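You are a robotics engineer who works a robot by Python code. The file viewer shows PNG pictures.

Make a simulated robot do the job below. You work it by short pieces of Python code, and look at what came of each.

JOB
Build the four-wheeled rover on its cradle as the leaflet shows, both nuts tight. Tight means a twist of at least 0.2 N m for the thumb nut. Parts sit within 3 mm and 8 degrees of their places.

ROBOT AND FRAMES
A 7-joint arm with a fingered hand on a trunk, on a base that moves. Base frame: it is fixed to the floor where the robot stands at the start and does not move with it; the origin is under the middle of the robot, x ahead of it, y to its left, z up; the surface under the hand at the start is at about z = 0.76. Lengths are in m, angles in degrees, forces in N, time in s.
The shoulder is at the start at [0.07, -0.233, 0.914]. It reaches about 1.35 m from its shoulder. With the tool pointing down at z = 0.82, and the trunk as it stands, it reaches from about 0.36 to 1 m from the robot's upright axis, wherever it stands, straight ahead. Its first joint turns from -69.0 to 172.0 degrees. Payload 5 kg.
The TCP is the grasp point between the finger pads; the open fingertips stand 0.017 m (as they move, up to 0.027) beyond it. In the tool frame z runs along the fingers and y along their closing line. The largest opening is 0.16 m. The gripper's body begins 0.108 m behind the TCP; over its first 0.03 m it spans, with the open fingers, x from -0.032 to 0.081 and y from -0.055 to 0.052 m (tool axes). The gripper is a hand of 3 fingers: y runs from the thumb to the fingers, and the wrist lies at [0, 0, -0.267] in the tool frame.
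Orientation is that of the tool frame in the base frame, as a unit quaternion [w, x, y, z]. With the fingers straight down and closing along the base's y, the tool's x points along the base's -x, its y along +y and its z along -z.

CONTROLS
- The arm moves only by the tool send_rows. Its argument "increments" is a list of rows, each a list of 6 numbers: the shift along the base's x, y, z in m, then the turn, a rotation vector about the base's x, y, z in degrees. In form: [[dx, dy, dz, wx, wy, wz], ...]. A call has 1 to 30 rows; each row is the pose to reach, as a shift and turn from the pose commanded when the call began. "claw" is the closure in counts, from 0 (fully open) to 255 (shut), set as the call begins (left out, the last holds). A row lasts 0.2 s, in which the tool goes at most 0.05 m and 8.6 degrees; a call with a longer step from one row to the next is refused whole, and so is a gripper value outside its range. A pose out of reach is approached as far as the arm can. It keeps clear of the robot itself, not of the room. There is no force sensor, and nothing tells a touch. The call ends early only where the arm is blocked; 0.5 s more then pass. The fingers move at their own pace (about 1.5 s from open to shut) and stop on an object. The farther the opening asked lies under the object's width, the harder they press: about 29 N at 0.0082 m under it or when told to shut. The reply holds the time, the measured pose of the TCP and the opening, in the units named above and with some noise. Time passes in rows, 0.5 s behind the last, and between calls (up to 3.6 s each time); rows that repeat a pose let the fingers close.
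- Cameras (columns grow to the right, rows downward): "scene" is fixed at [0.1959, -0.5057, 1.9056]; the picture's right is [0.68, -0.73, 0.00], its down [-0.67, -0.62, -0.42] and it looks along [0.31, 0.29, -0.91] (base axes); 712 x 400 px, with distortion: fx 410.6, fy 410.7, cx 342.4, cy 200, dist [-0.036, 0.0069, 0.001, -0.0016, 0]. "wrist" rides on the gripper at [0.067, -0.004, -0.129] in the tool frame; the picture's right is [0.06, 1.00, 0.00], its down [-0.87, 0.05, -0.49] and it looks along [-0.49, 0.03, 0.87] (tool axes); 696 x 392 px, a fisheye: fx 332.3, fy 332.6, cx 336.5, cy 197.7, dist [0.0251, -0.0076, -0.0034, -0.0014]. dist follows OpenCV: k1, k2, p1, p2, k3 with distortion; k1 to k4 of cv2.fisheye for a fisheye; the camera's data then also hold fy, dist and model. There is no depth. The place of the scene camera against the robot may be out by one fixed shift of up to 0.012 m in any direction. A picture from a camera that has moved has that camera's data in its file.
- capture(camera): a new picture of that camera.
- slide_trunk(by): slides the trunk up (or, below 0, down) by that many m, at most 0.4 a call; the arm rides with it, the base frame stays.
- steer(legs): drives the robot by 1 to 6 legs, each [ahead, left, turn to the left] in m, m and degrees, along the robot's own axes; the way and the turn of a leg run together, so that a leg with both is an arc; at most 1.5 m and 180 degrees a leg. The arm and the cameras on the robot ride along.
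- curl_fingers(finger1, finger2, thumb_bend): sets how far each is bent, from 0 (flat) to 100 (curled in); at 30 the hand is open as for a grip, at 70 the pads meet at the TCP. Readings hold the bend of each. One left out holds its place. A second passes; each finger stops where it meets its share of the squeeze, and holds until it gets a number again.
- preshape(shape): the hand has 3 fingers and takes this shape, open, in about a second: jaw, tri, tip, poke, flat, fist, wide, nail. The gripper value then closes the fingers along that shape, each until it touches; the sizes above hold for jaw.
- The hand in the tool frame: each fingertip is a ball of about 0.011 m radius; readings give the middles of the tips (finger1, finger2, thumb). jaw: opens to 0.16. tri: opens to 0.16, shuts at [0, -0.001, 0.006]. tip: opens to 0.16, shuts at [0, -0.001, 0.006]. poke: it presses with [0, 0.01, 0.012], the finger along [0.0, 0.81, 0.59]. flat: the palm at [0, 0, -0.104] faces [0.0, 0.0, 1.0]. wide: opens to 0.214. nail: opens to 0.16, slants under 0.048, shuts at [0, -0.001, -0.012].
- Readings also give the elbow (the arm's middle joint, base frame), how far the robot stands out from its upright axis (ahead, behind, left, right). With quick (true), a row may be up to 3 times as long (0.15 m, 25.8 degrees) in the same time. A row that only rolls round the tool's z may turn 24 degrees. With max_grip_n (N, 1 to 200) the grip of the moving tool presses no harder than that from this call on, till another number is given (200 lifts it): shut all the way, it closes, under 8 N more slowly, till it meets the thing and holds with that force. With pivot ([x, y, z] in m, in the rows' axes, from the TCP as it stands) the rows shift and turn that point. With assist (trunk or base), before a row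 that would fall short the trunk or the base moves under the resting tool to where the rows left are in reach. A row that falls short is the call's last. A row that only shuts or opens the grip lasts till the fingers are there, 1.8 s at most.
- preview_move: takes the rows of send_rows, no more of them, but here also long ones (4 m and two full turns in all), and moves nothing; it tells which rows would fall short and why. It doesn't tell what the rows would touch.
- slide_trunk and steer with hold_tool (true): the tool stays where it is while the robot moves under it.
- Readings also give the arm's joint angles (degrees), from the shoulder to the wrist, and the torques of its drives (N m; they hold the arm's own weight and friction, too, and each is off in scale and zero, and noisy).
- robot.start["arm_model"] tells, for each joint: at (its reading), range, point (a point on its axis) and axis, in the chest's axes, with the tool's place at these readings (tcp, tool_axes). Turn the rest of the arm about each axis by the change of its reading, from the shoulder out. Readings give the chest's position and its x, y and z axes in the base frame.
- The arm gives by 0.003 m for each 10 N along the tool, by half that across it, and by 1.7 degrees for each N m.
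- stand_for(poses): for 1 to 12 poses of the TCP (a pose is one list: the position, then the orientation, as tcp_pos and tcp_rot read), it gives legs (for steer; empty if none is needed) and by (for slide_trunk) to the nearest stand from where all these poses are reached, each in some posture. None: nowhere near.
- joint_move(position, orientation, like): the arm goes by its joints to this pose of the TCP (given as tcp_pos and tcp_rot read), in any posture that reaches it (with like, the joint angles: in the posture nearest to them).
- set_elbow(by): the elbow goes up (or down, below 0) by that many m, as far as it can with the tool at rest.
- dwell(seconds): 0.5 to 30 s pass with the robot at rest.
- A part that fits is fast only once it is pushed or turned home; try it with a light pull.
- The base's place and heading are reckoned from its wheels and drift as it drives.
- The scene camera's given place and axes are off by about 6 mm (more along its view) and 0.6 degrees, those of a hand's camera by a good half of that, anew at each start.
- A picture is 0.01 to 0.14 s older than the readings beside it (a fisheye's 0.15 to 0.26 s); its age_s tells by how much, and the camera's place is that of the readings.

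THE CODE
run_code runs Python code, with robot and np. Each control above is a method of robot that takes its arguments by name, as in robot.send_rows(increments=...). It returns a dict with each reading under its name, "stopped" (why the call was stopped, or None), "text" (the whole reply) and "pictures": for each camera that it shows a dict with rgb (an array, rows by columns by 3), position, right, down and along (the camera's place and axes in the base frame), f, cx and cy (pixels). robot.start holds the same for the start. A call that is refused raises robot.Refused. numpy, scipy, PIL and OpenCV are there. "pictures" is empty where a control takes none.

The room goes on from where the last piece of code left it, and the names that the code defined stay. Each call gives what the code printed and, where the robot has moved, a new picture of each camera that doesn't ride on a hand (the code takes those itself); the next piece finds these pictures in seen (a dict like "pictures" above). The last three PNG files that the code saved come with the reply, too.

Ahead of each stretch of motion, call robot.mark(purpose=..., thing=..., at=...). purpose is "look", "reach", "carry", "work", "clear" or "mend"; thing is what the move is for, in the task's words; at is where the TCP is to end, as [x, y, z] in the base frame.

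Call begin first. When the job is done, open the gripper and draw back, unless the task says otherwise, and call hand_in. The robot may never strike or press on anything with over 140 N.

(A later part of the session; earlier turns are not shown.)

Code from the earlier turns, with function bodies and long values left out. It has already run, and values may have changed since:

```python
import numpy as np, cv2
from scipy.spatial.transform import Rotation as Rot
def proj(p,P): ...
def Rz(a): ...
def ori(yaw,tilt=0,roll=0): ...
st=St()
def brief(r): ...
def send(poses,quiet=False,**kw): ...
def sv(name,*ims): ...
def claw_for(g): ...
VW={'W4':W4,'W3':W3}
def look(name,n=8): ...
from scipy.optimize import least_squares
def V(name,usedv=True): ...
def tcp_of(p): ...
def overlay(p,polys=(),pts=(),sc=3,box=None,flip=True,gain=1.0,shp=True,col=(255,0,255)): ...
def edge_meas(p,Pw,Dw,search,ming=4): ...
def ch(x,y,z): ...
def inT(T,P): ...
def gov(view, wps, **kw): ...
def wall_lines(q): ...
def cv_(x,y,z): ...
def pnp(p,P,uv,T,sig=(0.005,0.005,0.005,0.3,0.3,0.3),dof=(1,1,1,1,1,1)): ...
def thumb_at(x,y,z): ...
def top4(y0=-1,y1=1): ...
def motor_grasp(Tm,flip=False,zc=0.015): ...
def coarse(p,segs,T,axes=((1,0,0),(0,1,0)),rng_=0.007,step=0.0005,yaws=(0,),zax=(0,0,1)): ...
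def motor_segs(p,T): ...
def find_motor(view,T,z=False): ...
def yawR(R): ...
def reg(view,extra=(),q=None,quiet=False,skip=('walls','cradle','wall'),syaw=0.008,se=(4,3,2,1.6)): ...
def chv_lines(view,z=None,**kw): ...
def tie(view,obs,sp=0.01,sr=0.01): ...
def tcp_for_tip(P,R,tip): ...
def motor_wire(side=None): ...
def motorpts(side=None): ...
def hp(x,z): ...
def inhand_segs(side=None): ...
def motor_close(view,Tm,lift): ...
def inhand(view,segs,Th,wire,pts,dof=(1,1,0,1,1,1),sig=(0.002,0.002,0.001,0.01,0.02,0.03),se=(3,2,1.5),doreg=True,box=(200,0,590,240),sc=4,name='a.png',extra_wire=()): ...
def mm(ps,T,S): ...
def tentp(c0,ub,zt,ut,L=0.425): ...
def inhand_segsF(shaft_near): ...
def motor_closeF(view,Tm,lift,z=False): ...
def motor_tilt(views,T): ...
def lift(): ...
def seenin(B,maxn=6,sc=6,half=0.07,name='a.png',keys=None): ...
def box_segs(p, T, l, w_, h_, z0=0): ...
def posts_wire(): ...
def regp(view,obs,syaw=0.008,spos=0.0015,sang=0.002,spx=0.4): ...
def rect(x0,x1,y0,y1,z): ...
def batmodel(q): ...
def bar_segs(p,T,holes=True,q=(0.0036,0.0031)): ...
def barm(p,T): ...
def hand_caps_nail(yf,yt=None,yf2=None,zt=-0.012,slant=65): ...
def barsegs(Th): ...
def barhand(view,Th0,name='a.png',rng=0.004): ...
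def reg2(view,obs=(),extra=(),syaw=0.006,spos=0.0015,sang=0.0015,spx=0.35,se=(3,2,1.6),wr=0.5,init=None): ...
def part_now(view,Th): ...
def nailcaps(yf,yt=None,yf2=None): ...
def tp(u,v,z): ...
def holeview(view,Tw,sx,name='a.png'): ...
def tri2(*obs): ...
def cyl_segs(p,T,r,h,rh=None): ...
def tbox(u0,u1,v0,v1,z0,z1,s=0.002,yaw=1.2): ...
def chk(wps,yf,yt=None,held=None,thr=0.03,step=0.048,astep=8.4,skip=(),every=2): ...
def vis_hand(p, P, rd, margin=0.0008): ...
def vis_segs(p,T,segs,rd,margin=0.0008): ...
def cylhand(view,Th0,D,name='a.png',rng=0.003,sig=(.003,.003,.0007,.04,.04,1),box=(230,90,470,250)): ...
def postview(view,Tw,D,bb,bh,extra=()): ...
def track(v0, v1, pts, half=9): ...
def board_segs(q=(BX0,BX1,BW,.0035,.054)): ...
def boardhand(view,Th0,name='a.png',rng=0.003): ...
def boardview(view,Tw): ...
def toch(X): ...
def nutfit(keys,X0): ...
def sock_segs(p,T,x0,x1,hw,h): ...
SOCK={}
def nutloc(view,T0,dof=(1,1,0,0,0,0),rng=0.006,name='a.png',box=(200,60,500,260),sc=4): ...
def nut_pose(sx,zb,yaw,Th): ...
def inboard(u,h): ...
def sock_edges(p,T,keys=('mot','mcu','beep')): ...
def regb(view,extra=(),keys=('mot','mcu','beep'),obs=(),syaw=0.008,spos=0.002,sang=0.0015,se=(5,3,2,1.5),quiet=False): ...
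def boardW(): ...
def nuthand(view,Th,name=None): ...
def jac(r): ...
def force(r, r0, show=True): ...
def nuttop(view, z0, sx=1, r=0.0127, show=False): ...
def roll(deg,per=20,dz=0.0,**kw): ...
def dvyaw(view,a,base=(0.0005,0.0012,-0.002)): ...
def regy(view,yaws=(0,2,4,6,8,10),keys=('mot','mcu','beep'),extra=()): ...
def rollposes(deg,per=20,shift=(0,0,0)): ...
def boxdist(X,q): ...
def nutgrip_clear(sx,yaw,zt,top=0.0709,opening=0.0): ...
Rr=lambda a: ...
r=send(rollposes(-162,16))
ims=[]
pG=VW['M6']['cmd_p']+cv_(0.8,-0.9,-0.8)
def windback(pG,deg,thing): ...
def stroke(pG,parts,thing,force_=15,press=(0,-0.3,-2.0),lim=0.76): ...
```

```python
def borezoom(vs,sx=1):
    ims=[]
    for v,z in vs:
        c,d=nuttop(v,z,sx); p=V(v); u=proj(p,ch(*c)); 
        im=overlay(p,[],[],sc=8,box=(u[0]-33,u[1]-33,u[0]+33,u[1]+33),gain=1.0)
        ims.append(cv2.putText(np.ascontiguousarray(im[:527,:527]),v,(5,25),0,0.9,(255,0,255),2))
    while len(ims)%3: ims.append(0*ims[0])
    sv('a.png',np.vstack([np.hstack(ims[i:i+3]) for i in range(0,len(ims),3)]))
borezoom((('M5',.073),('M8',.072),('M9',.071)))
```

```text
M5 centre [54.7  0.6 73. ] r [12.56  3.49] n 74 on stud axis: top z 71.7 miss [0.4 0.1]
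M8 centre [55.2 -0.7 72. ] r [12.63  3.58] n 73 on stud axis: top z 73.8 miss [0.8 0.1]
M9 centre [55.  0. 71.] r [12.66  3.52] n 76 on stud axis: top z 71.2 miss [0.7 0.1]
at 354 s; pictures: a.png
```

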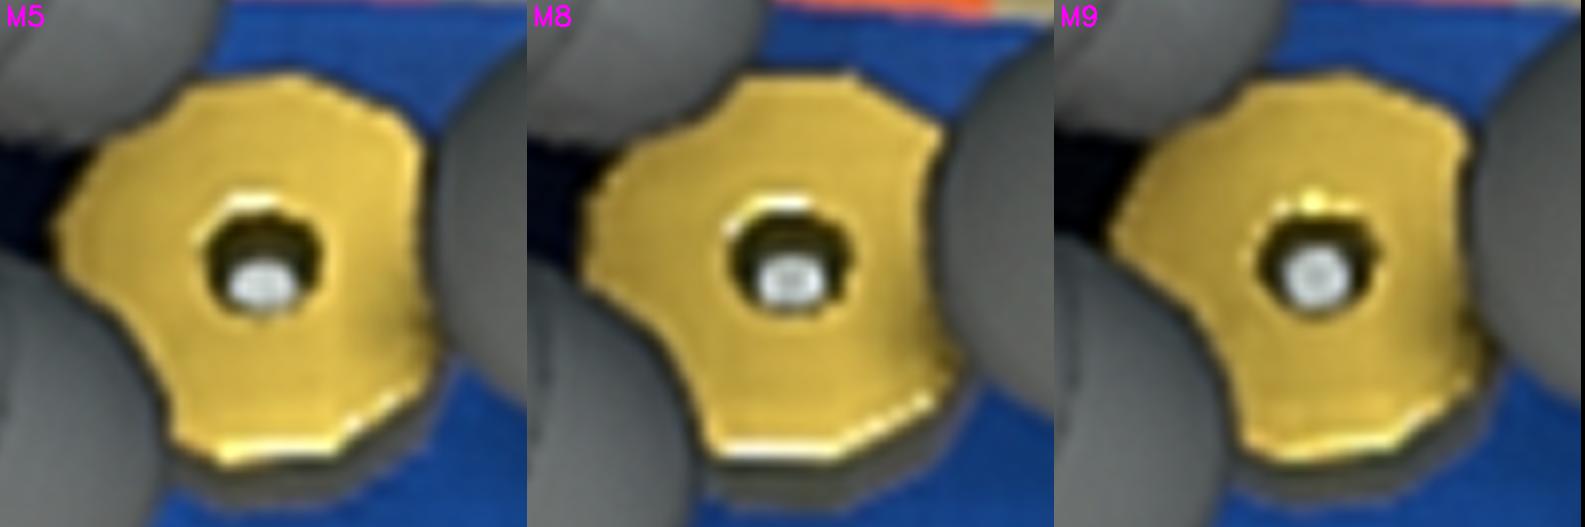

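```python
pG=pG+[0,0,-0.0004]
windback(pG,330,'thumb nut on the rear stud')
done=stroke(pG,(110,110,110),'thumb nut on the rear stud',press=(0,-0.3,-2.4))
look('M10'); regy('M10'); borezoom((('M8',.072),('M9',.071),('M10',.070)))
```

```text
t 357.9 tcp [0.4052, -0.027, 0.8852] err mm [-0.7 -1.   1.6] deg [-0.   0.2 -0. ] gap 0.0289 stopped None
t 360.8 tcp [0.4071, -0.0257, 0.8831] err mm [1.1 0.6 1.9] deg [0.1 0.1 0.3] gap 0.0129 stopped None
  yaw 141 J7 -51.5 torque 0.54 [[0.0146, 0.0147, 0.0047], [-0.0144, 0.0123, 0.0056], [-0.0004, -0.0168, 0.0038]]
t 362.5 tcp [0.409, -0.0272, 0.8838] err mm [ 3.  -0.9  2.6] deg [0.1 0.2 0.3] gap 0.0122 stopped None
  yaw 31 J7 55.6 torque 0.61 [[0.0151, 0.0144, 0.0051], [-0.0144, 0.0123, 0.0056], [0.0001, -0.0161, 0.0046]]
t 364.3 tcp [0.4056, -0.0268, 0.8832] err mm [-0.4 -0.5  2. ] deg [-0.  -0.   0.2] gap 0.0122 stopped None
  yaw -79 J7 165.4 torque 0.55 [[0.0151, 0.0144, 0.0051], [-0.0148, 0.0127, 0.0057], [-0.0003, -0.0148, 0.0032]]
 lag yaw 10
 regb M10 n 335 / 362 med 0.28 dv [ 0.9  3.2 -2.3] [ 0.01 -0.04 -0.02 -2.84]
 tcp in chassis [54.1 -1.4 80.7]
M8 centre [55.2 -0.7 72. ] r [12.63  3.58] n 73 on stud axis: top z 73.8 miss [0.8 0.1]
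M9 centre [55.  0. 71.] r [12.66  3.52] n 76 on stud axis: top z 71.2 miss [0.7 0.1]
M10 centre [55.7 -0.7 70. ] r [12.82  2.98] n 57 on stud axis: top z 72.2 miss [1.1 0.3]
at 364 s; pictures: scene, a.png
```

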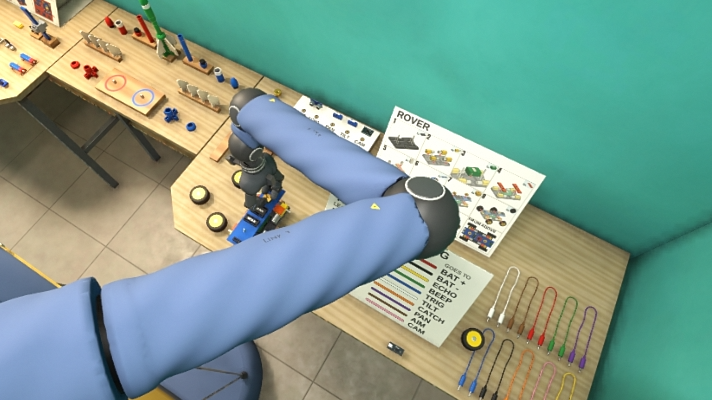

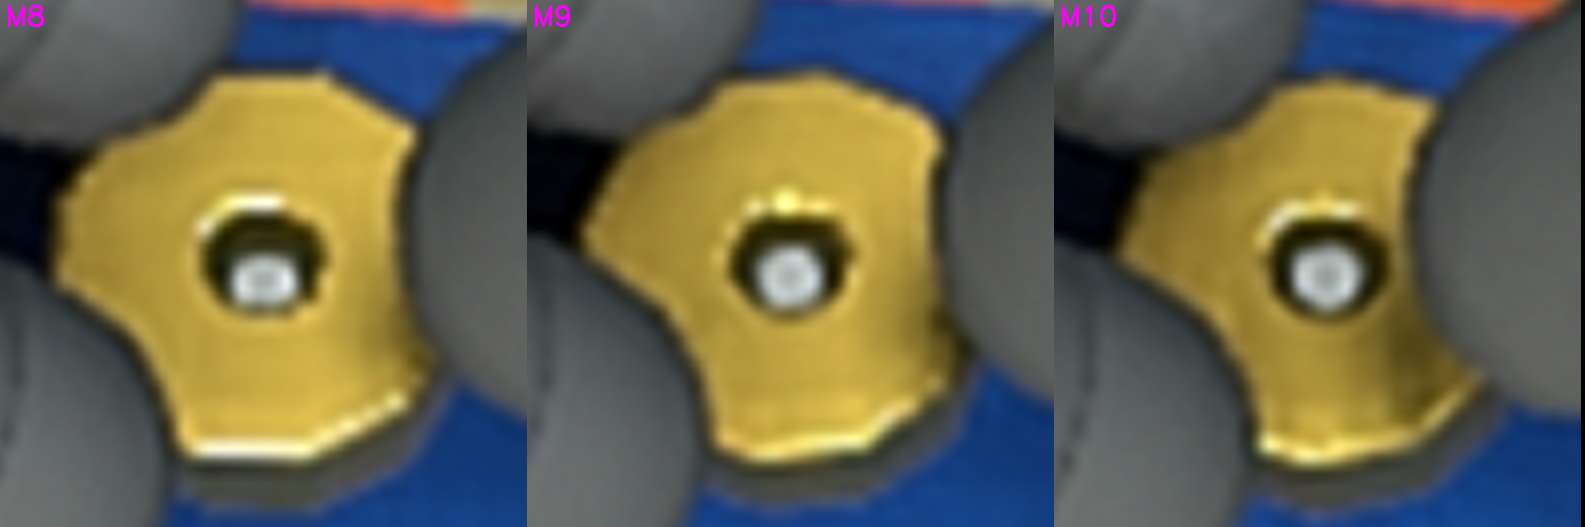

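```python
def boredepth(v,z,sx=1,show=None):
    p=V(v); import io,contextlib
    with contextlib.redirect_stdout(io.StringIO()): c,d=nuttop(v,z,sx)
    u=proj(p,ch(*c)); img=VW[v]['rgb'].astype(float)
    x0,y0=int(round(u[0])),int(round(u[1])); W=11
    sub=img[y0-W:y0+W+1,x0-W:x0+W+1]; Y,X=np.mgrid[y0-W:y0+W+1,x0-W:x0+W+1]
    from scipy.special import erf
    def model(x,ret=False):
        bx,by,br,sx_,sy_,sr,s=x
        a=0.5*(1+erf((br-np.hypot(X-bx,(Y-by)/0.89))/s/1.414)); b=0.5*(1+erf((sr-np.hypot(X-sx_,(Y-sy_)/0.89))/s/1.414))*a
        A=np.c_[(1-a).ravel(),((1-a)*(X-x0)).ravel(),((1-a)*(Y-y0)).ravel(),(a-b).ravel(),b.ravel()]
        m=(np.hypot(X-u[0],Y-u[1])<10).ravel()
        co=np.linalg.lstsq(A[m],sub.reshape(-1,3)[m],rcond=None)[0]
        return (A[m]@co-sub.reshape(-1,3)[m]).ravel()
    x=least_squares(model,[u[0],u[1],7.3,u[0],u[1]-2,4.2,0.8],loss='soft_l1',f_scale=8).x
    print(v,'bore r',round(x[2],2),'stud r',round(x[5],2),'offset px',np.round(x[3:5]-x[:2],2),'depth mm',round((x[1]-x[4])*0.153/332/0.44*1000,2))
for v,z in (('M4',.0745),('M5',.073),('M6',.073),('M7',.073),('M8',.072),('M9',.071),('M10',.070)): boredepth(v,z)
```

```text
M4 bore r 7.06 stud r 3.53 offset px [-0.06 -4.02] depth mm 4.21
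M5 bore r 7.22 stud r 4.06 offset px [-0.16 -3.08] depth mm 3.22
M6 bore r 7.47 stud r 4.46 offset px [-0.15 -3.63] depth mm 3.81
M7 bore r 7.17 stud r 3.72 offset px [-0.52 -3.67] depth mm 3.84
M8 bore r 7.41 stud r 4.33 offset px [-0.22 -2.61] depth mm 2.73
M9 bore r 7.2 stud r 4.24 offset px [-0.09 -1.86] depth mm 1.94
M10 bore r 7.63 stud r 4.39 offset px [ 0.79 -1.08] depth mm 1.13
at 364 s; pictures: none, as the robot has not moved
```

```python
def stroke(pG,parts,thing,force_=15,press=(0,-0.3,-2.0),lim=0.76,claw=255,per=18):
    robot.mark(purpose='work',thing='tighten the '+thing,at=list(map(float,pG)))
    send([(pG,st.R.copy())],claw=claw,max_grip_n=force_,quiet=True)
    for i,d in enumerate(parts):
        r=send(rollposes(-d,per,cv_(*press) if i==0 else (0,0,0))); print('  yaw',round(yawR(st.R)),'J7',r['joint angles'][6],'torque',r['joint torques'],r['fingertips'])
        if r['joint torques'][6]>lim or r['stopped']: return True
    return False
pG=pG+[0,0,-0.0006]
r=windback(pG,330,'thumb nut on the rear stud'); rfree=r
look('M11'); 
done=stroke(pG,(110,110,110),'thumb nut on the rear stud',force_=20,press=(0,-0.3,-2.8),per=14)
look('M12'); regy('M11',(0,-2,-4,-6,-8)); regy('M12'); borezoom((('M10',.070),('M11',.0705),('M12',.070))); boredepth('M11',.0705); boredepth('M12',.070)
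```

```text
t 368.4 tcp [0.4081, -0.0335, 0.8843] err mm [ 2.2 -7.5  1.3] deg [-0.5 -0.1 -0.9] gap 0.0325 stopped None
t 375.9 tcp [0.4078, -0.0282, 0.8845] err mm [ 1.8 -1.9  4.3] deg [-0.2 -0.2 -0.1] gap 0.0178 stopped None
  yaw 141 J7 -51.4 torque [35.2, -2.25, 13.1, 7.03, 0.0, 0.18, 0.6] [[0.0149, 0.007, 0.0006], [-0.015, 0.0128, 0.0052], [-0.0005, -0.021, 0.0041]]
t 377.9 tcp [0.407, -0.0257, 0.8845] err mm [1.  0.6 4.3] deg [ 0.3  0.2 -0.2] gap 0.0153 stopped None
  yaw 31 J7 56.0 torque [35.42, 2.08, 13.56, 4.25, -0.33, -1.29, 0.58] [[0.0151, 0.0046, 0.0012], [-0.0156, 0.014, 0.0055], [-0.0002, -0.0176, 0.0035]]
t 380.0 tcp [0.4077, -0.0277, 0.8835] err mm [ 1.7 -1.4  3.3] deg [-0.1 -0.3 -0.1] gap 0.0109 stopped None
  yaw -79 J7 165.9 torque [38.17, -1.15, 17.43, 5.79, 1.33, -1.25, 0.59] [[0.0149, 0.0013, -0.0012], [-0.0154, 0.0113, 0.005], [-0.0001, -0.0172, 0.003]]
 lag yaw -4
 regb M11 n 251 / 272 med 0.3 dv [-1.3 -3.8 -3.8] [-0.   -0.02  0.01  1.34]
 tcp in chassis [52.5 -9.7 80.4]
 lag yaw 4
 regb M12 n 308 / 342 med 0.26 dv [ 0.3  1.5 -1.6] [ 0.03 -0.04 -0.01 -1.88]
 tcp in chassis [52.9 -3.2 80.1]
M10 centre [55.7 -0.7 70. ] r [12.82  2.98] n 57 on stud axis: top z 72.2 miss [1.1 0.3]
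M11 centre [55.5 -0.4 70.5] r [12.3   3.27] n 91 on stud axis: top z 69.8 miss [ 1.  -0.6]
M12 centre [56.4  7.3 70. ] r [13.04 12.17] n 9 on stud axis: top z 52.7 miss [3.4 0.7]
M11 bore r 7.62 stud r 4.94 offset px [ 0.26 -1.59] depth mm 1.67
M12 bore r -9.96 stud r -18.64 offset px [-3.18 10.48] depth mm -10.97
at 380 s; pictures: scene, a.png
```

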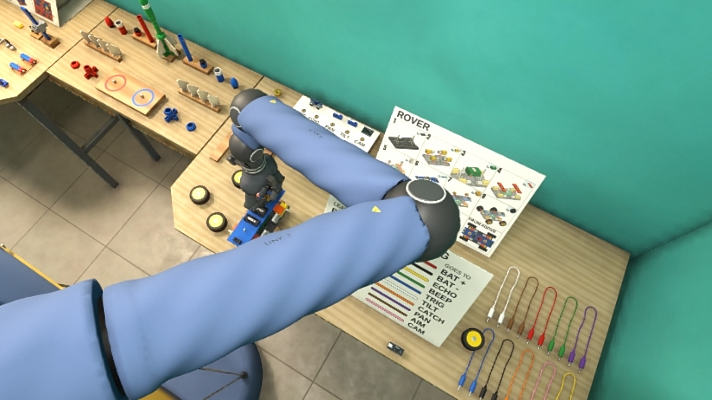

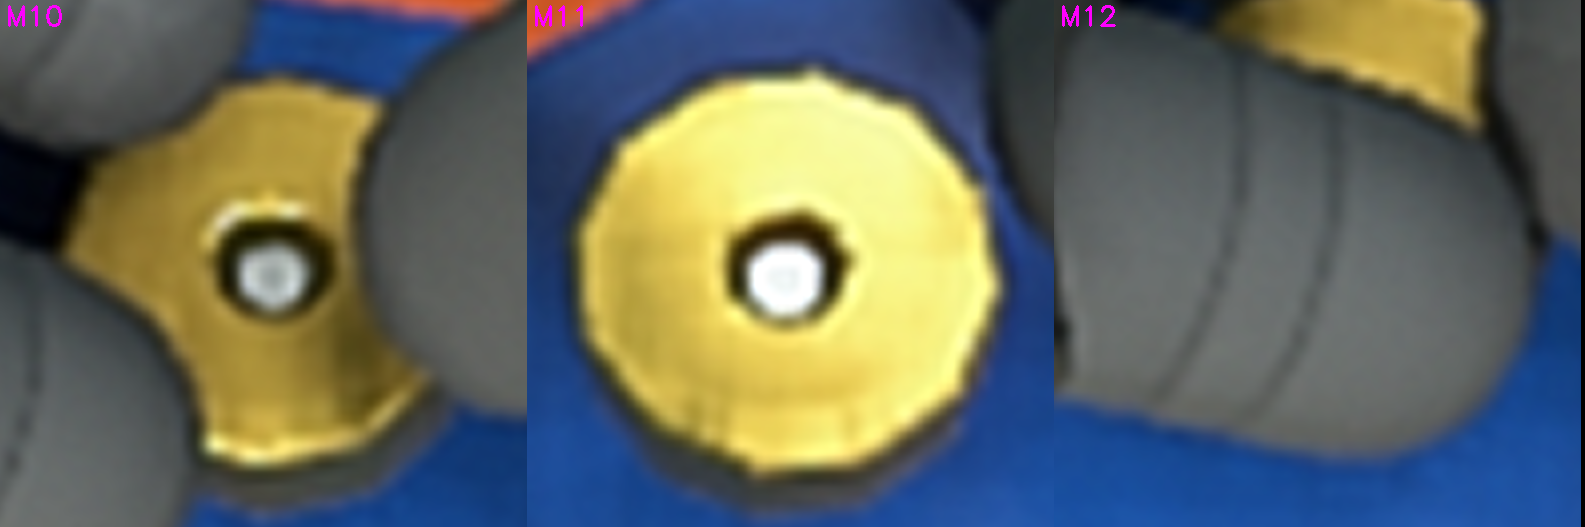

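```python
sv('a.png',overlay(V('M11'),list(boardW()),[],sc=2.3,gain=1.3))
sv('b.png',overlay(V('M12'),list(boardW()),[],sc=2.3,gain=1.3))
print(rfree['text'])
for l in st.log[-12:]: print(l['clock'],l['joint angles'],l['joint torques'],l['chest position'],np.round((np.array(l['tcp_pos'])-l['cp'])*1000,1))
```

```text
clock: 368.4
tcp_pos: [0.4081, -0.0335, 0.8843]
tcp_rot: [0.002, 0.82, 0.573, -0.003]
finger_gap: 0.0325
shape: jaw
bend: [58.0, 63.0, 62.0]
fingertips: [[0.0144, 0.0335, 0.0077], [-0.015, 0.0247, 0.0056], [-0.0003, -0.0254, 0.0037]]
joint angles: [92.7, 23.4, -135.7, 112.0, -47.5, -12.9, -154.4]
joint torques: [43.5, -12.38, 24.46, 4.51, 6.19, -0.92, -0.07]
elbow: [0.476, -0.3308, 1.5404]
joints allow a turn about the tool's z of: [340.0, -20.0]
trunk travel left (down, up): [-0.928, 0.012]
robot x, y, heading: [-0.1992, -0.0422, 12.8]
stands out: [0.682, 0.28, 0.28, 0.535]
chest position: [-0.1911, -0.0479, 1.5408]
chest axes: [[0.9744, 0.2248, -0.0038], [-0.2248, 0.9744, 0.0053], [0.0048, -0.0043, 1.0]]
351.6 [77.8, 33.0, -112.3, 110.8, -65.6, -19.7, 2.5] [34.43, -2.57, 13.17, 9.9, -0.84, 1.14, 0.6] [-0.1912, -0.0461, 1.5358] [2.7 2.  3.1]
354.0 [69.0, 35.0, -100.1, 109.9, -74.3, -23.7, 165.2] [38.95, 1.88, 17.61, 6.38, 0.13, -0.98, 0.58] [-0.1912, -0.0456, 1.5374] [-1.1 -0.4  2.5]
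357.9 [91.6, 24.9, -133.1, 112.3, -49.3, -13.4, -156.0] [41.82, -3.56, 14.12, 4.77, -0.79, -0.53, 0.61] [-0.1906, -0.0454, 1.5352] [-0.7 -1.   1.6]
358.6 [91.6, 24.9, -133.1, 112.2, -49.3, -13.2, -156.0] [43.43, -2.49, 14.15, 3.36, -0.65, -1.04, 0.61] [-0.1904, -0.0442, 1.5344] [-1.3 -0.2  1.8]
360.8 [79.9, 31.9, -115.6, 110.8, -63.4, -18.7, -51.5] [38.64, 0.17, 13.94, 7.32, -1.32, 0.41, 0.54] [-0.1904, -0.0446, 1.5364] [1.1 0.6 1.9]
362.5 [72.0, 34.4, -104.4, 109.9, -71.3, -22.2, 55.6] [35.84, -0.62, 14.64, 8.9, -0.11, 0.48, 0.61] [-0.1912, -0.0456, 1.5385] [ 3.  -0.9  2.6]
364.3 [69.8, 34.7, -101.5, 109.8, -73.5, -23.5, 165.4] [36.42, -0.36, 16.01, 7.32, 0.22, -0.21, 0.55] [-0.1916, -0.0457, 1.5388] [-0.4 -0.5  2. ]
368.4 [92.7, 23.4, -135.7, 112.0, -47.5, -12.9, -154.4] [43.5, -12.38, 24.46, 4.51, 6.19, -0.92, -0.07] [-0.1911, -0.0479, 1.5408] [ 2.2 -7.5  1.3]
373.6 [92.8, 23.5, -135.6, 111.7, -48.0, -12.6, -153.5] [35.62, -18.0, 26.77, 12.65, 9.09, 1.63, -0.43] [-0.1905, -0.0474, 1.5403] [ 5.7 -8.9  3.2]
375.9 [79.3, 32.0, -114.8, 110.7, -64.3, -19.2, -51.4] [35.2, -2.25, 13.1, 7.03, 0.0, 0.18, 0.6] [-0.1912, -0.046, 1.5393] [ 1.8 -1.9  4.3]
377.9 [71.7, 34.7, -103.6, 110.2, -71.8, -22.1, 56.0] [35.42, 2.08, 13.56, 4.25, -0.33, -1.29, 0.58] [-0.1917, -0.0449, 1.5362] [1.  0.6 4.3]
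380.0 [69.8, 34.9, -101.3, 110.1, -73.7, -23.6, 165.9] [38.17, -1.15, 17.43, 5.79, 1.33, -1.25, 0.59] [-0.1916, -0.047, 1.5374] [ 1.7 -1.4  3.3]
at 380 s; pictures: a.png, b.png
```

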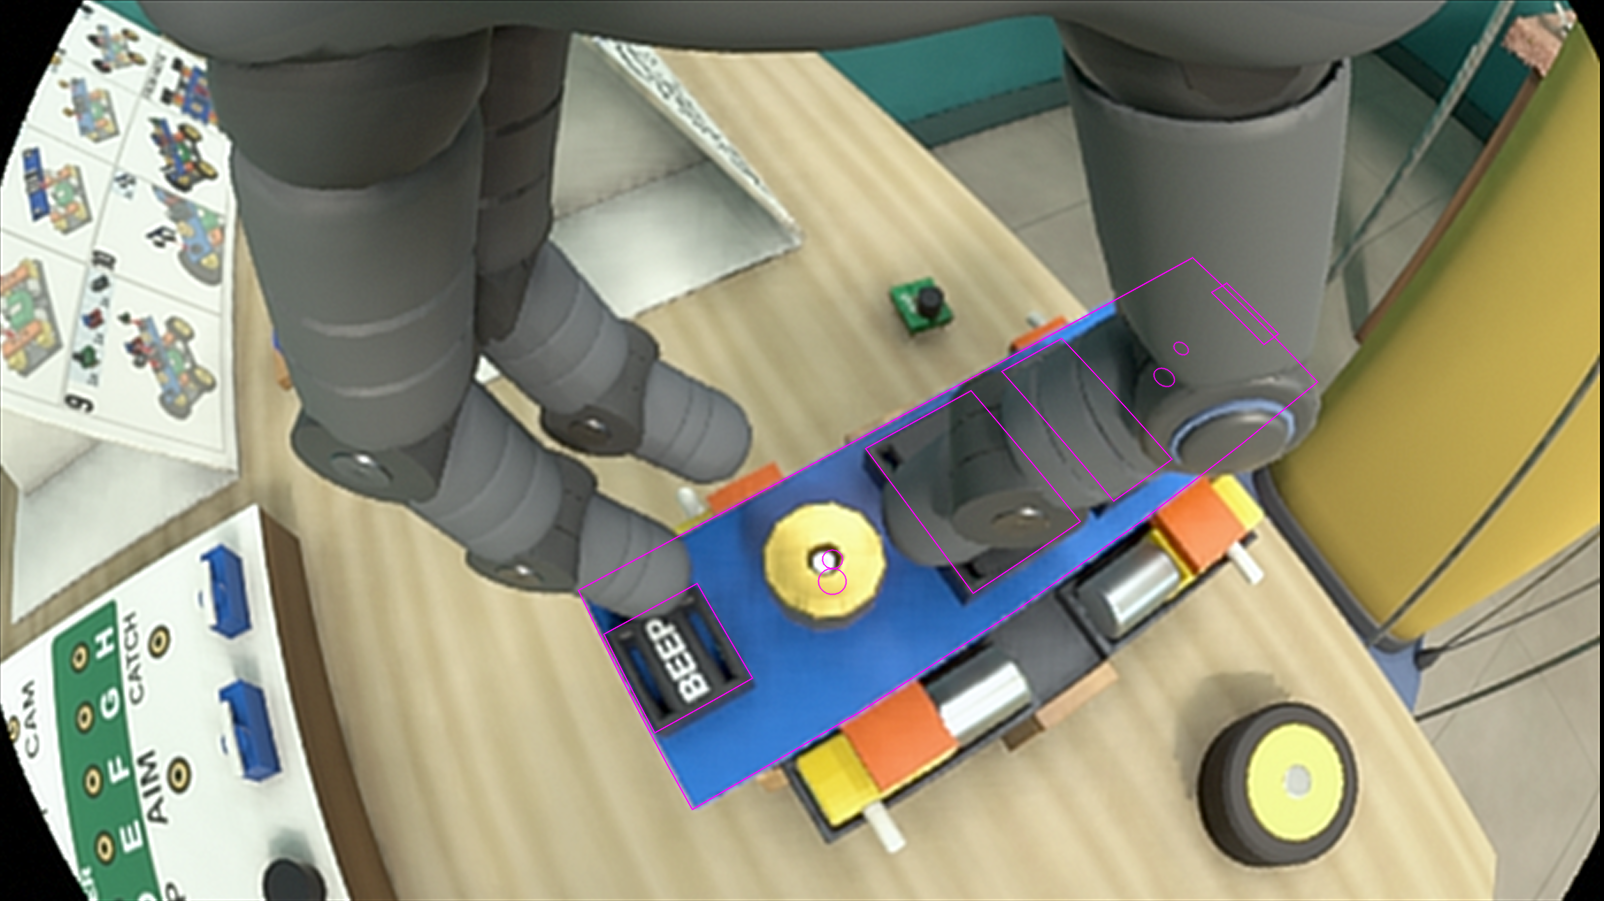

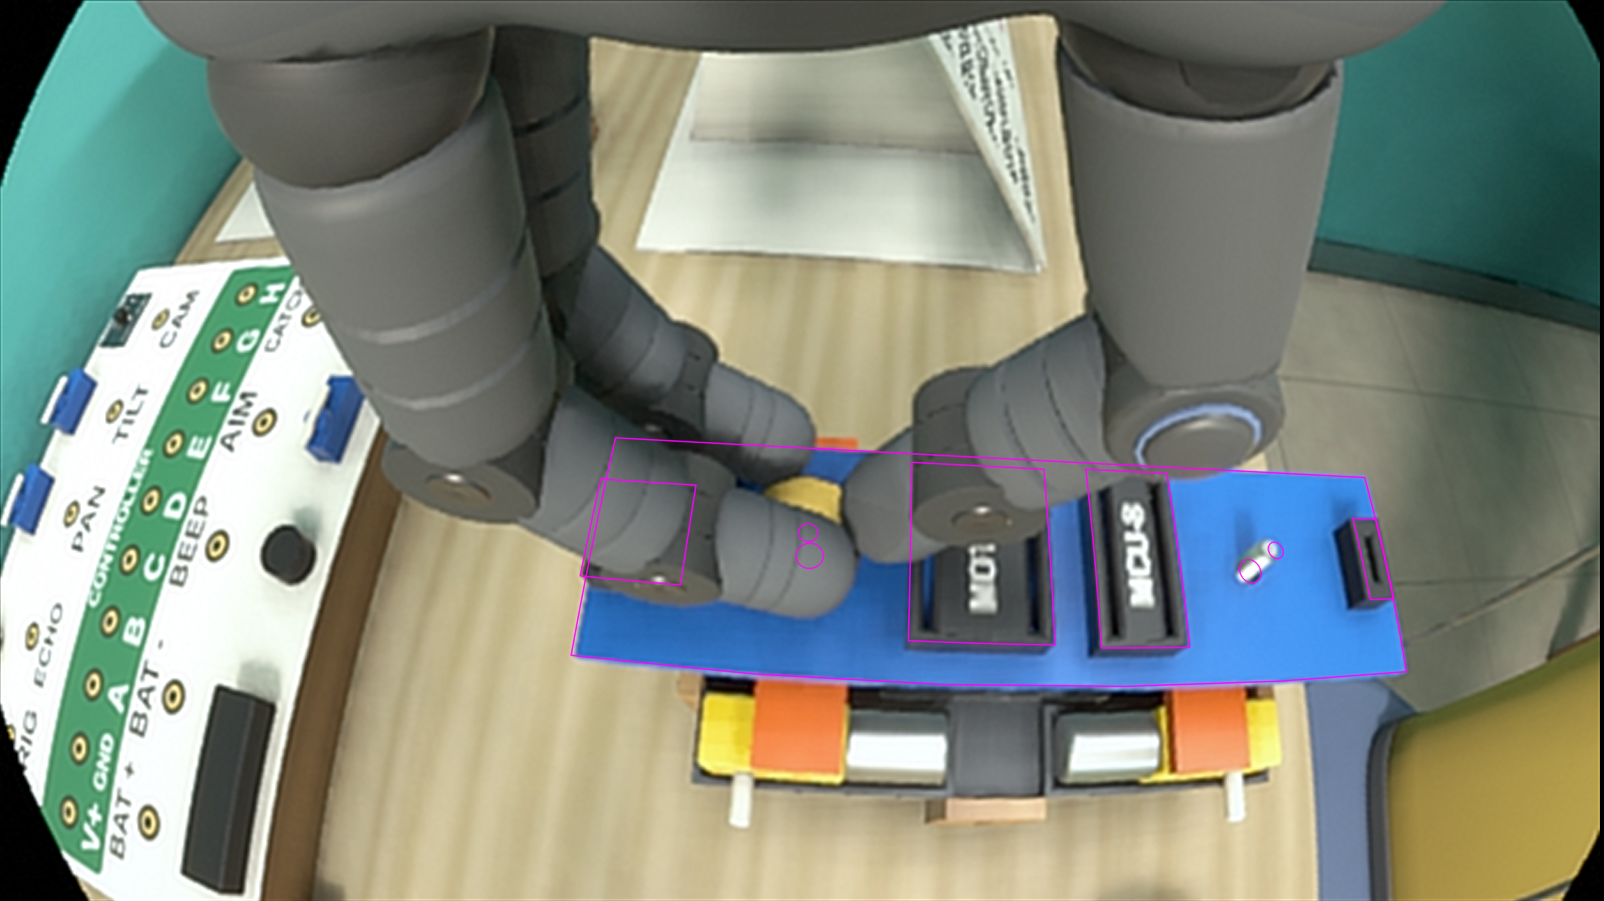

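```python
ThP=np.array([0.0076,-0.0003,0.0])
def pinch_pose(sx,yaw,zt,c=(0.0549,0.0)):
    R_=ori(yaw); return ch(sx*abs(c[0]),c[1],zt)-R_@ThP,R_
for zt in(0.0755,0.0765,0.0775):
    out=[]
    for yaw in range(40,-55,-5):
        p_,R_=pinch_pose(1,yaw,zt); d=[]
        for x,y,z,rr in ((.015,.0211,.0055,.011),(0,-.0223,.004,.0117),(-.015,.070,.007,.011)):
            X=st.CH[1].T@(p_+R_@[x,y,z]-st.CH[0]); d.append(min(boxdist(X,q) for q in SOCK.values())-rr)
        out.append((yaw,round(float(min(d))*1000,1)))
    print(zt,out)
e=st.CH[1]@np.array([0.0012,0.0016,-0.0018])
pp,RR=pinch_pose(1,22,0.0855); pp=pp-e
robot.mark(purpose='reach',thing='thumb nut on the rear stud, low pinch for tightening',at=list(map(float,pinch_pose(1,22,0.0765)[0])))
up=np.array([st.p[0],st.p[1],pp[2]]); y0=yawR(st.R)
P_=[(up,st.R.copy()),(up,ori(y0+6))]+[(up,ori(y0+6+(6-y0-6)*i/4)) for i in range(1,5)]+[((up+pp)/2,ori(14)),(pp,RR),(pp,RR)]
r=send(P_,claw=claw_for(0.040)); rfree=r; print(r['joint torques'],r['fingertips'])
look('M13'); regy('M13',(0,-2)); borezoom((('M10',.070),('M11',.0705),('M13',.070))); boredepth('M13',.070)
sv('b.png',overlay(V('M13'),list(boardW()),[],sc=2.3,gain=1.3))
```

```text
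0.0755 [(40, -1.9), (35, -0.8), (30, 0.5), (25, 1.9), (20, 3.5), (15, 5.1), (10, 6.9), (5, 8.7), (0, 10.6), (-5, 12.5), (-10, 11.5), (-15, 9.6), (-20, 7.7), (-25, 5.9), (-30, 4.2), (-35, 2.6), (-40, 1.2), (-45, -0.1), (-50, -1.2)]
0.0765 [(40, -1.2), (35, -0.1), (30, 1.1), (25, 2.4), (20, 3.9), (15, 5.5), (10, 7.2), (5, 9.1), (0, 10.9), (-5, 12.8), (-10, 11.8), (-15, 10.0), (-20, 8.1), (-25, 6.4), (-30, 4.7), (-35, 3.2), (-40, 1.8), (-45, 0.6), (-50, -0.5)]
0.0775 [(40, -0.4), (35, 0.6), (30, 1.7), (25, 3.0), (20, 4.4), (15, 6.0), (10, 7.7), (5, 9.4), (0, 11.2), (-5, 13.1), (-10, 12.2), (-15, 10.4), (-20, 8.6), (-25, 6.9), (-30, 5.2), (-35, 3.8), (-40, 2.4), (-45, 1.3), (-50, 0.3)]
t 382.0 tcp [0.4139, -0.0236, 0.8874] err mm [ 0.7 -0.7 -0.6] deg [ 0.3  0.1 -0.3] gap 0.0403 stopped None
[42.41, -0.27, 18.82, 7.83, -0.22, -0.53, 0.6] [[0.0149, 0.0308, 0.0062], [-0.0156, 0.0302, 0.0062], [-0.0008, -0.0319, 0.0056]]
 lag yaw -2
 regb M13 n 290 / 325 med 0.3 dv [-1.1  2.3 -1.3] [ 0.02 -0.05 -0.01 -1.02]
 tcp in chassis [60.5  0.2 85. ]
M10 centre [55.7 -0.7 70. ] r [12.82  2.98] n 57 on stud axis: top z 72.2 miss [1.1 0.3]
M11 centre [55.5 -0.4 70.5] r [12.3   3.27] n 91 on stud axis: top z 69.8 miss [ 1.  -0.6]
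M13 centre [55.   0.3 70. ] r [12.74  3.42] n 118 on stud axis: top z 71.8 miss [-0.   0.2]
M13 bore r 6.89 stud r 4.3 offset px [-0.43 -1.18] depth mm 1.23
at 382 s; pictures: scene, a.png, b.png
```

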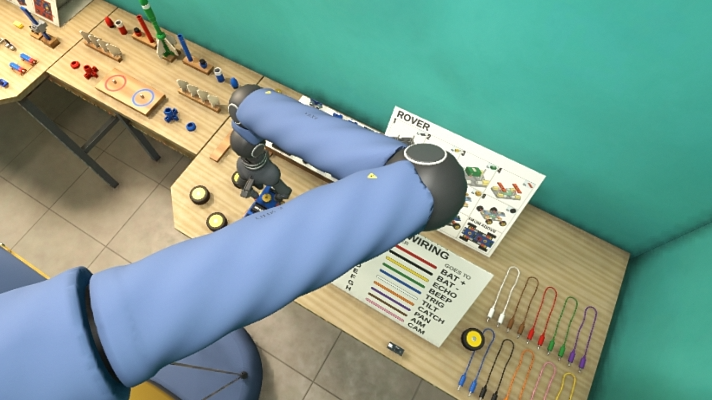

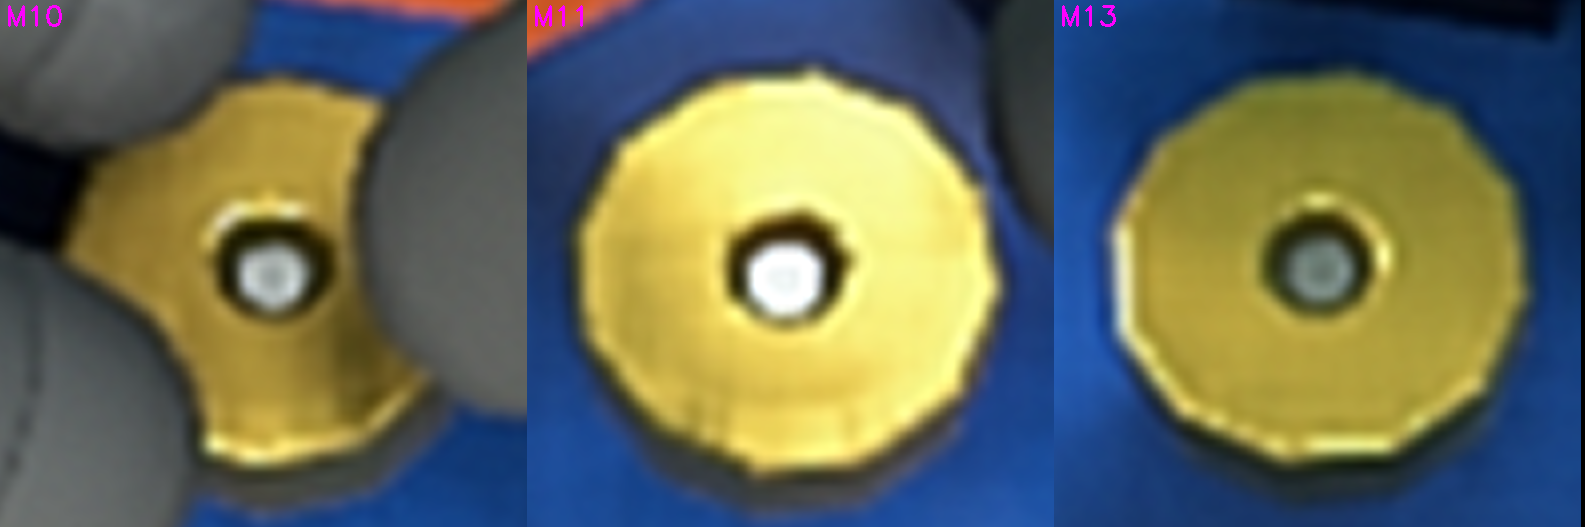

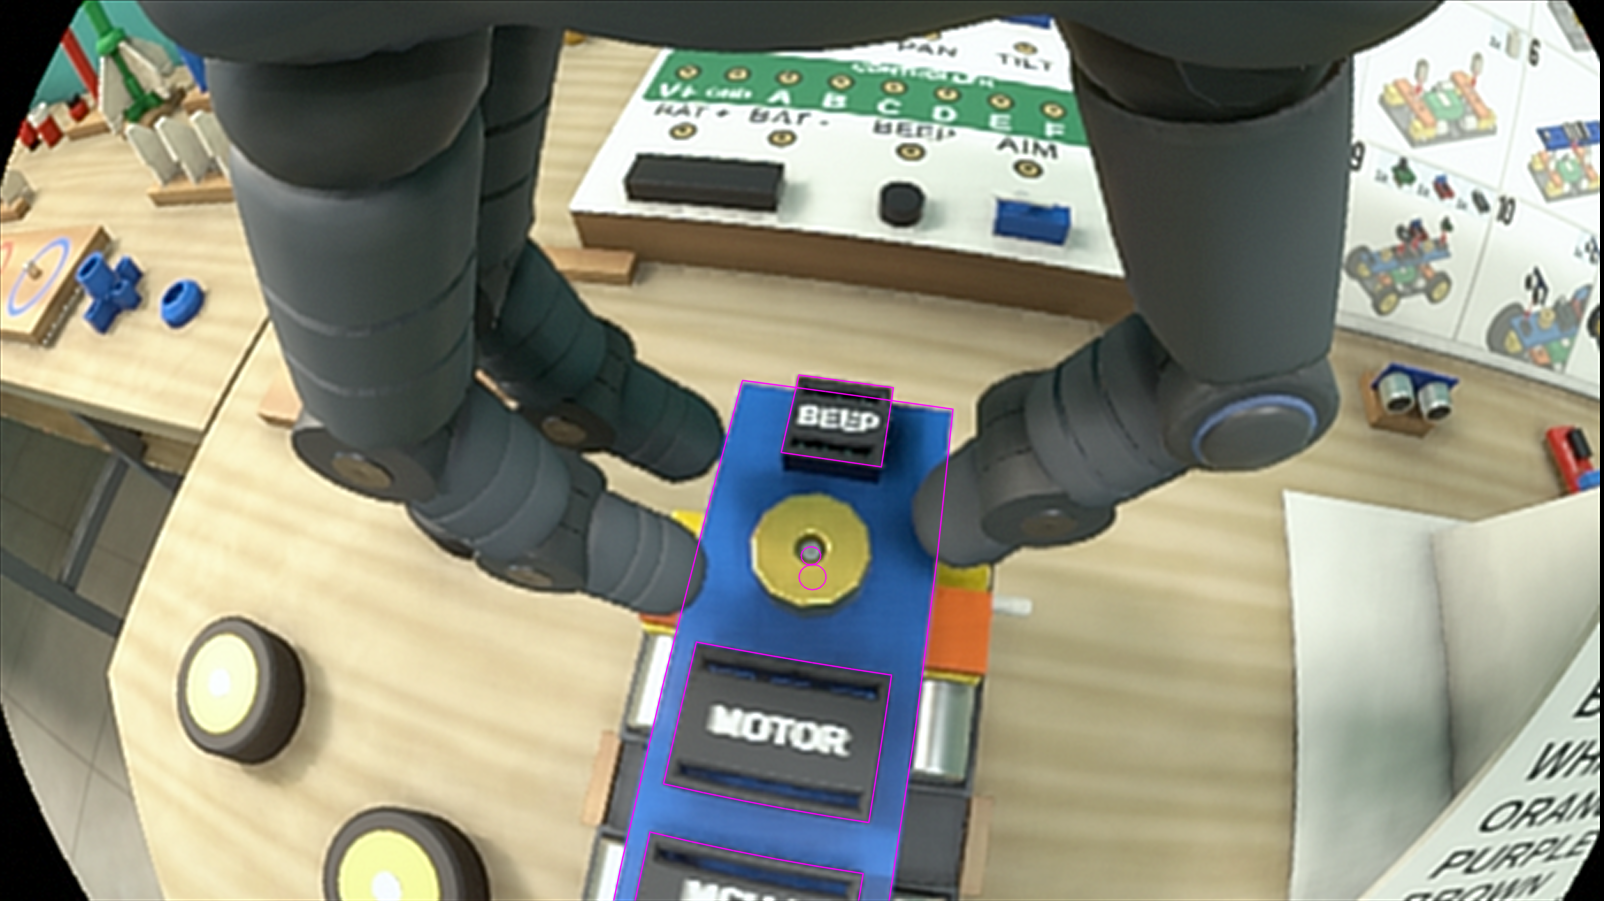

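```python
cN=(0.0552,0.0003)
a=pinch_pose(1,22,0.0768,cN)
r=gov('M13',[(a[0],a[1],0.003)]); rfree=r; print(r['joint torques'])
robot.mark(purpose='work',thing='tighten the thumb nut on the rear stud',at=list(map(float,pinch_pose(1,-30,0.0768,cN)[0])))
r=robot.curl_fingers(finger1=70,finger2=42,thumb_bend=70); st.last=r; brief(r); print(r['fingertips'],r['bend'],r['joint torques']); force(r,rfree)
look('M14')
def pturn(deg,per=7.5):
    c=st.p+st.R@ThP; n=int(np.ceil(abs(deg)/per)); P_=[]
    for i in range(1,n+1):
        Q=Rz(deg*i/n); P_.append((c+Q@(st.p-c),Q@st.R))
    r=send(P_); print('  yaw',round(yawR(st.R)),'J7',r['joint angles'][6],'torque',r['joint torques'],r['fingertips']); return r
r=pturn(-15); force(r,rfree)
look('M15')
sv('a.png',np.hstack([overlay(V(v),[],[],sc=4,box=(240,50,440,250),gain=1.3) for v in('M14','M15')]))
```

```text
t 383.0 tcp [0.4133, -0.0226, 0.8804] err mm [-1.7 -1.8  0.6] deg [ 0.  -0.  -0.3] gap 0.0403 stopped None
[42.6, -0.89, 18.73, 7.47, -0.37, -0.49, 0.63]
t 384.2 tcp [0.4158, -0.0244, 0.8813] err mm [ 0.8 -3.6  1.5] deg [-0.1 -0.  -0.2] gap 0.0277 stopped None
[[0.0144, 0.0241, 0.0096], [-0.0152, 0.0662, 0.0061], [0.0007, -0.0165, 0.0076]] [62.0, 42.0, 69.0] [40.27, -4.53, 19.27, 9.93, 1.65, 0.73, 0.56]
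  F(chassis axes) [-2.7  6.5 -2.6] resid [ 0.78  0.93 -0.28 -0.13  0.09  0.09 -0.07]
t 385.1 tcp [0.4155, -0.0257, 0.8808] err mm [-0.2 -3.   1. ] deg [ 0.5 -0.   0.3] gap 0.0276 stopped None
  yaw 10 J7 76.6 torque [38.67, -4.17, 17.92, 9.43, 1.26, 0.43, 0.73] [[0.0144, 0.0241, 0.0096], [-0.0152, 0.0662, 0.0061], [-0.0006, -0.016, 0.0062]]
  F(chassis axes) [-2.2  5.4 -5.2] resid [ 0.23  0.48 -0.26  0.27  0.05 -0.03  0.1 ]
at 385 s; pictures: scene, a.png
```

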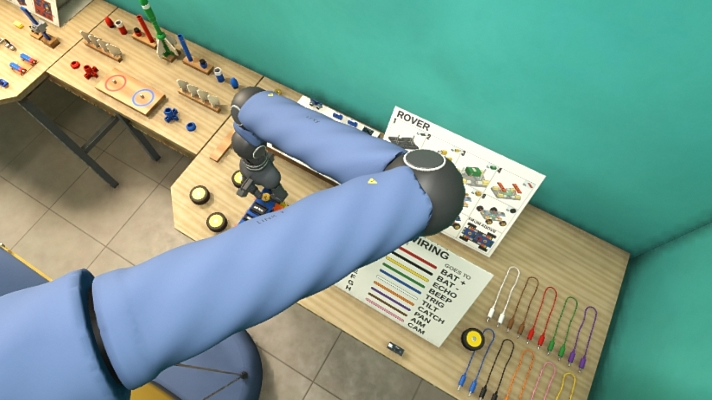

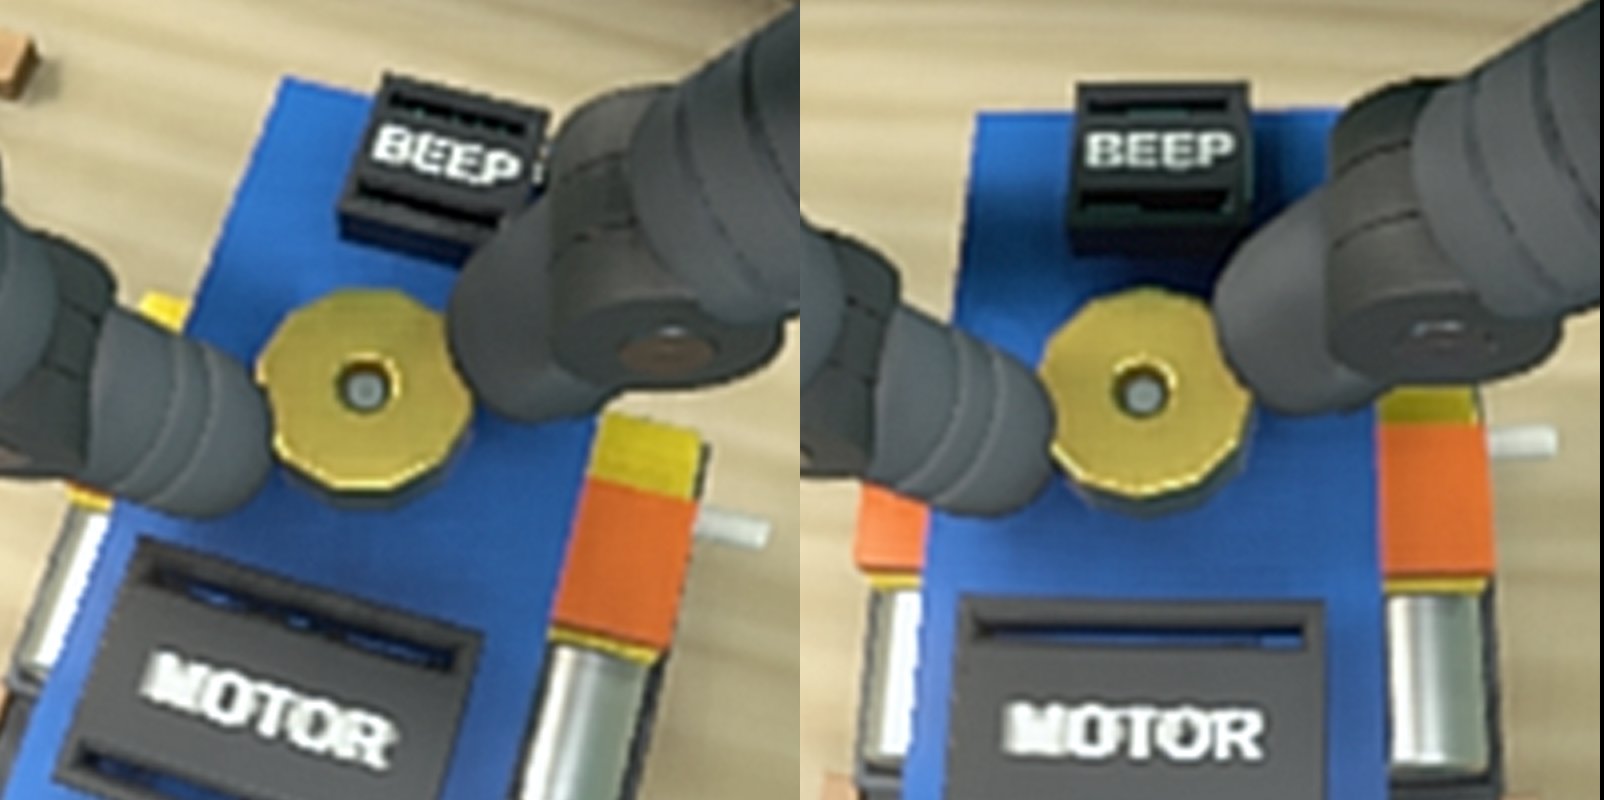

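```python
import io,contextlib
def nutang(v,z=0.0705,sx=1,show=False):
    with contextlib.redirect_stdout(io.StringIO()): c,d=nuttop(v,z,sx)
    p=V(v); th=np.radians(np.arange(0,360,2.5)); best=None
    def pts(x):
        ph=(th-x[3]+np.pi/12)%(np.pi/6)-np.pi/12   # x[3]: direction of a flat's normal
        rr=x[2]/np.cos(ph); return inT(st.CH,np.c_[x[0]+rr*np.cos(th),x[1]+rr*np.sin(th),z+0*th])
    Dw=np.c_[-np.sin(th),np.cos(th),0*th]@st.CH[1].T
    Pw=inT(st.CH,np.c_[c[0]+.0126*np.cos(th),c[1]+.0126*np.sin(th),z+0*th]); m,n,ok=edge_meas(p,Pw,Dw,2.0,ming=12); ok&=vis_hand(p,Pw,VW[v]['rd'],0.001)
    out=[]
    for a0 in np.radians([0,10,20]):
        s=least_squares(lambda x:((proj(p,pts(x))-m)*n).sum(1)[ok],[c[0],c[1],.0124,a0],loss='cauchy',f_scale=0.3,x_scale=[.001,.001,.001,.1]); out.append((s.cost,s.x))
    cst,x=min(out,key=lambda o:o[0]); print(v,'flat angle',round(np.degrees(x[3])%30,1),'apothem',round(x[2]*1000,2),'n',ok.sum(),'cost',np.round([o[0] for o in out],2))
    return overlay(p,[pts(x)],[],sc=7,box=tuple(np.r_[proj(p,ch(*c))-37,proj(p,ch(*c))+37]))[:515,:515]
regy('M14',(0,)); regy('M15',(0,2,4))
ims=[nutang(v) for v in('M10','M11','M13','M14','M15')]
sv('a.png',np.hstack(ims[2:]))
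```

```text
lag yaw 0
 regb M14 n 294 / 309 med 0.29 dv [ 0.1  0.8 -2.9] [ 0.02 -0.04 -0.   -0.1 ]
 tcp in chassis [63.7 -0.6 77.8]
 lag yaw 0
 regb M15 n 260 / 310 med 0.31 dv [-0.1 -2.8 -2.3] [ 0.02 -0.01 -0.   -0.27]
 tcp in chassis [64.3 -4.8 76.9]
M10 flat angle 21.4 apothem 12.45 n 40 cost [0.57 0.57 0.57]
M11 flat angle 5.5 apothem 12.08 n 128 cost [3.25 3.25 3.26]
M13 flat angle 14.4 apothem 12.56 n 144 cost [1.3  1.3  1.33]
M14 flat angle 14.6 apothem 12.52 n 99 cost [1.11 1.11 1.11]
M15 flat angle 16.0 apothem 12.55 n 95 cost [4.93 2.39 2.39]
at 385 s; pictures: a.png
```

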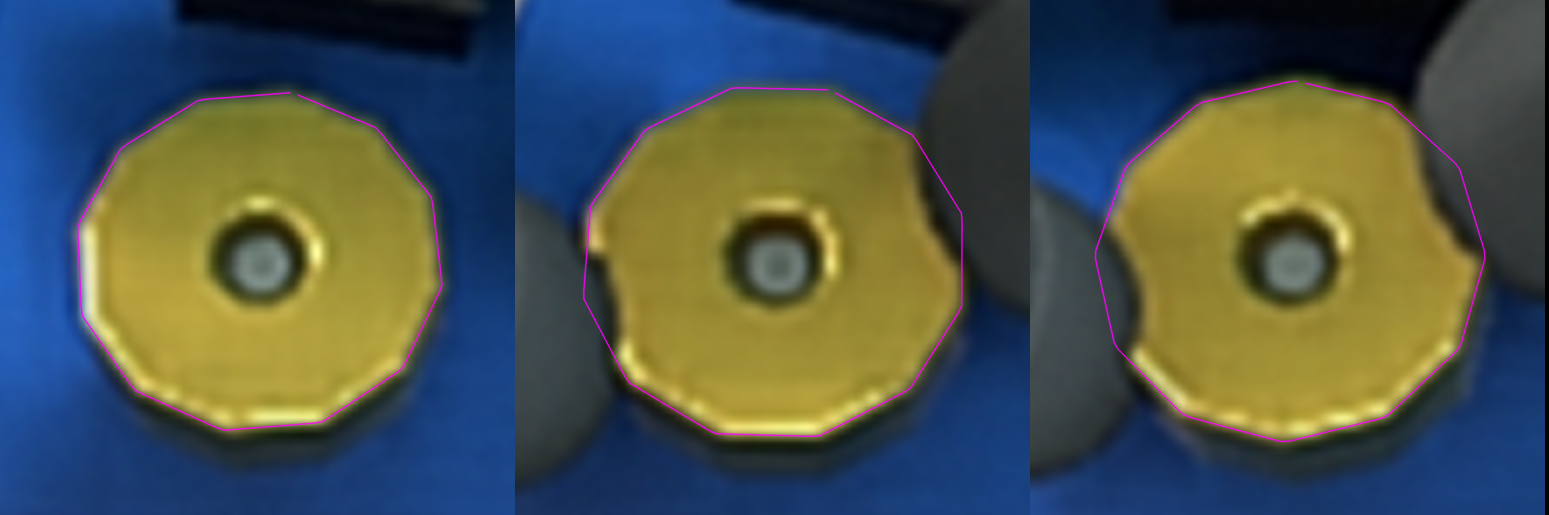

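```python
r=send([(st.p+cv_(-0.5,1.0,-0.5),st.R.copy())],max_grip_n=200)
r=robot.curl_fingers(finger1=85,thumb_bend=78); st.last=r; brief(r); print(r['fingertips'],r['bend'],r['joint torques']); force(r,rfree)
look('M16')
r=pturn(-20,5); force(r,rfree)
look('M17'); regy('M16',(0,)); regy('M17',(0,2,4))
sv('a.png',np.hstack([nutang(v) for v in('M15','M16','M17')]))
sv('b.png',np.hstack([overlay(V(v),[],[],sc=4,box=(240,50,440,250),gain=1.3) for v in('M16','M17')]))
```

```text
t 385.9 tcp [0.4157, -0.0264, 0.8822] err mm [ 0.7 -4.6  2.9] deg [ 0.5 -0.   0.2] gap 0.0263 stopped None
t 386.8 tcp [0.4172, -0.0249, 0.881] err mm [ 2.2 -3.1  1.7] deg [0.8 0.2 0. ] gap 0.0262 stopped None
[[0.0152, 0.0278, 0.01], [-0.0152, 0.0662, 0.0061], [0.0002, -0.0099, 0.0025]] [61.0, 42.0, 69.0] [36.35, -5.07, 17.49, 8.43, 1.93, 0.25, 0.65]
  F(chassis axes) [ -0.9   7.2 -10.3] resid [-0.24  0.49  0.06  0.17  0.03 -0.02  0.02]
t 388.0 tcp [0.4168, -0.0256, 0.8814] err mm [ 1.7 -1.2  2.1] deg [0.7 0.3 0.2] gap 0.0262 stopped None
  yaw -10 J7 95.7 torque [38.85, -2.1, 17.88, 8.0, 0.84, -0.39, 0.76] [[0.0145, 0.0301, 0.0106], [-0.0152, 0.0662, 0.0061], [-0.0006, -0.0077, 0.0011]]
  F(chassis axes) [ 0.2  3.5 -6.1] resid [-0.69  0.96  0.02  0.64  0.06 -0.11  0.13]
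 lag yaw 0
 regb M16 n 111 / 298 med 0.19 dv [-0.6  0.1  0.5] [-0.    0.   -0.   -0.45]
 tcp in chassis [64.2 -0.5 80.6]
 lag yaw 4
 regb M17 n 125 / 329 med 0.19 dv [-1.1 -1.9 -3.3] [-0.01  0.02 -0.   -0.29]
 tcp in chassis [61.1 -6.5 76.2]
M15 flat angle 16.0 apothem 12.55 n 95 cost [4.93 2.39 2.39]
M16 flat angle 18.3 apothem 12.49 n 16 cost [0.78 0.84 0.59]
M17 flat angle 6.0 apothem 10.66 n 20 cost [0.69 0.69 0.69]
at 388 s; pictures: scene, a.png, b.png
```

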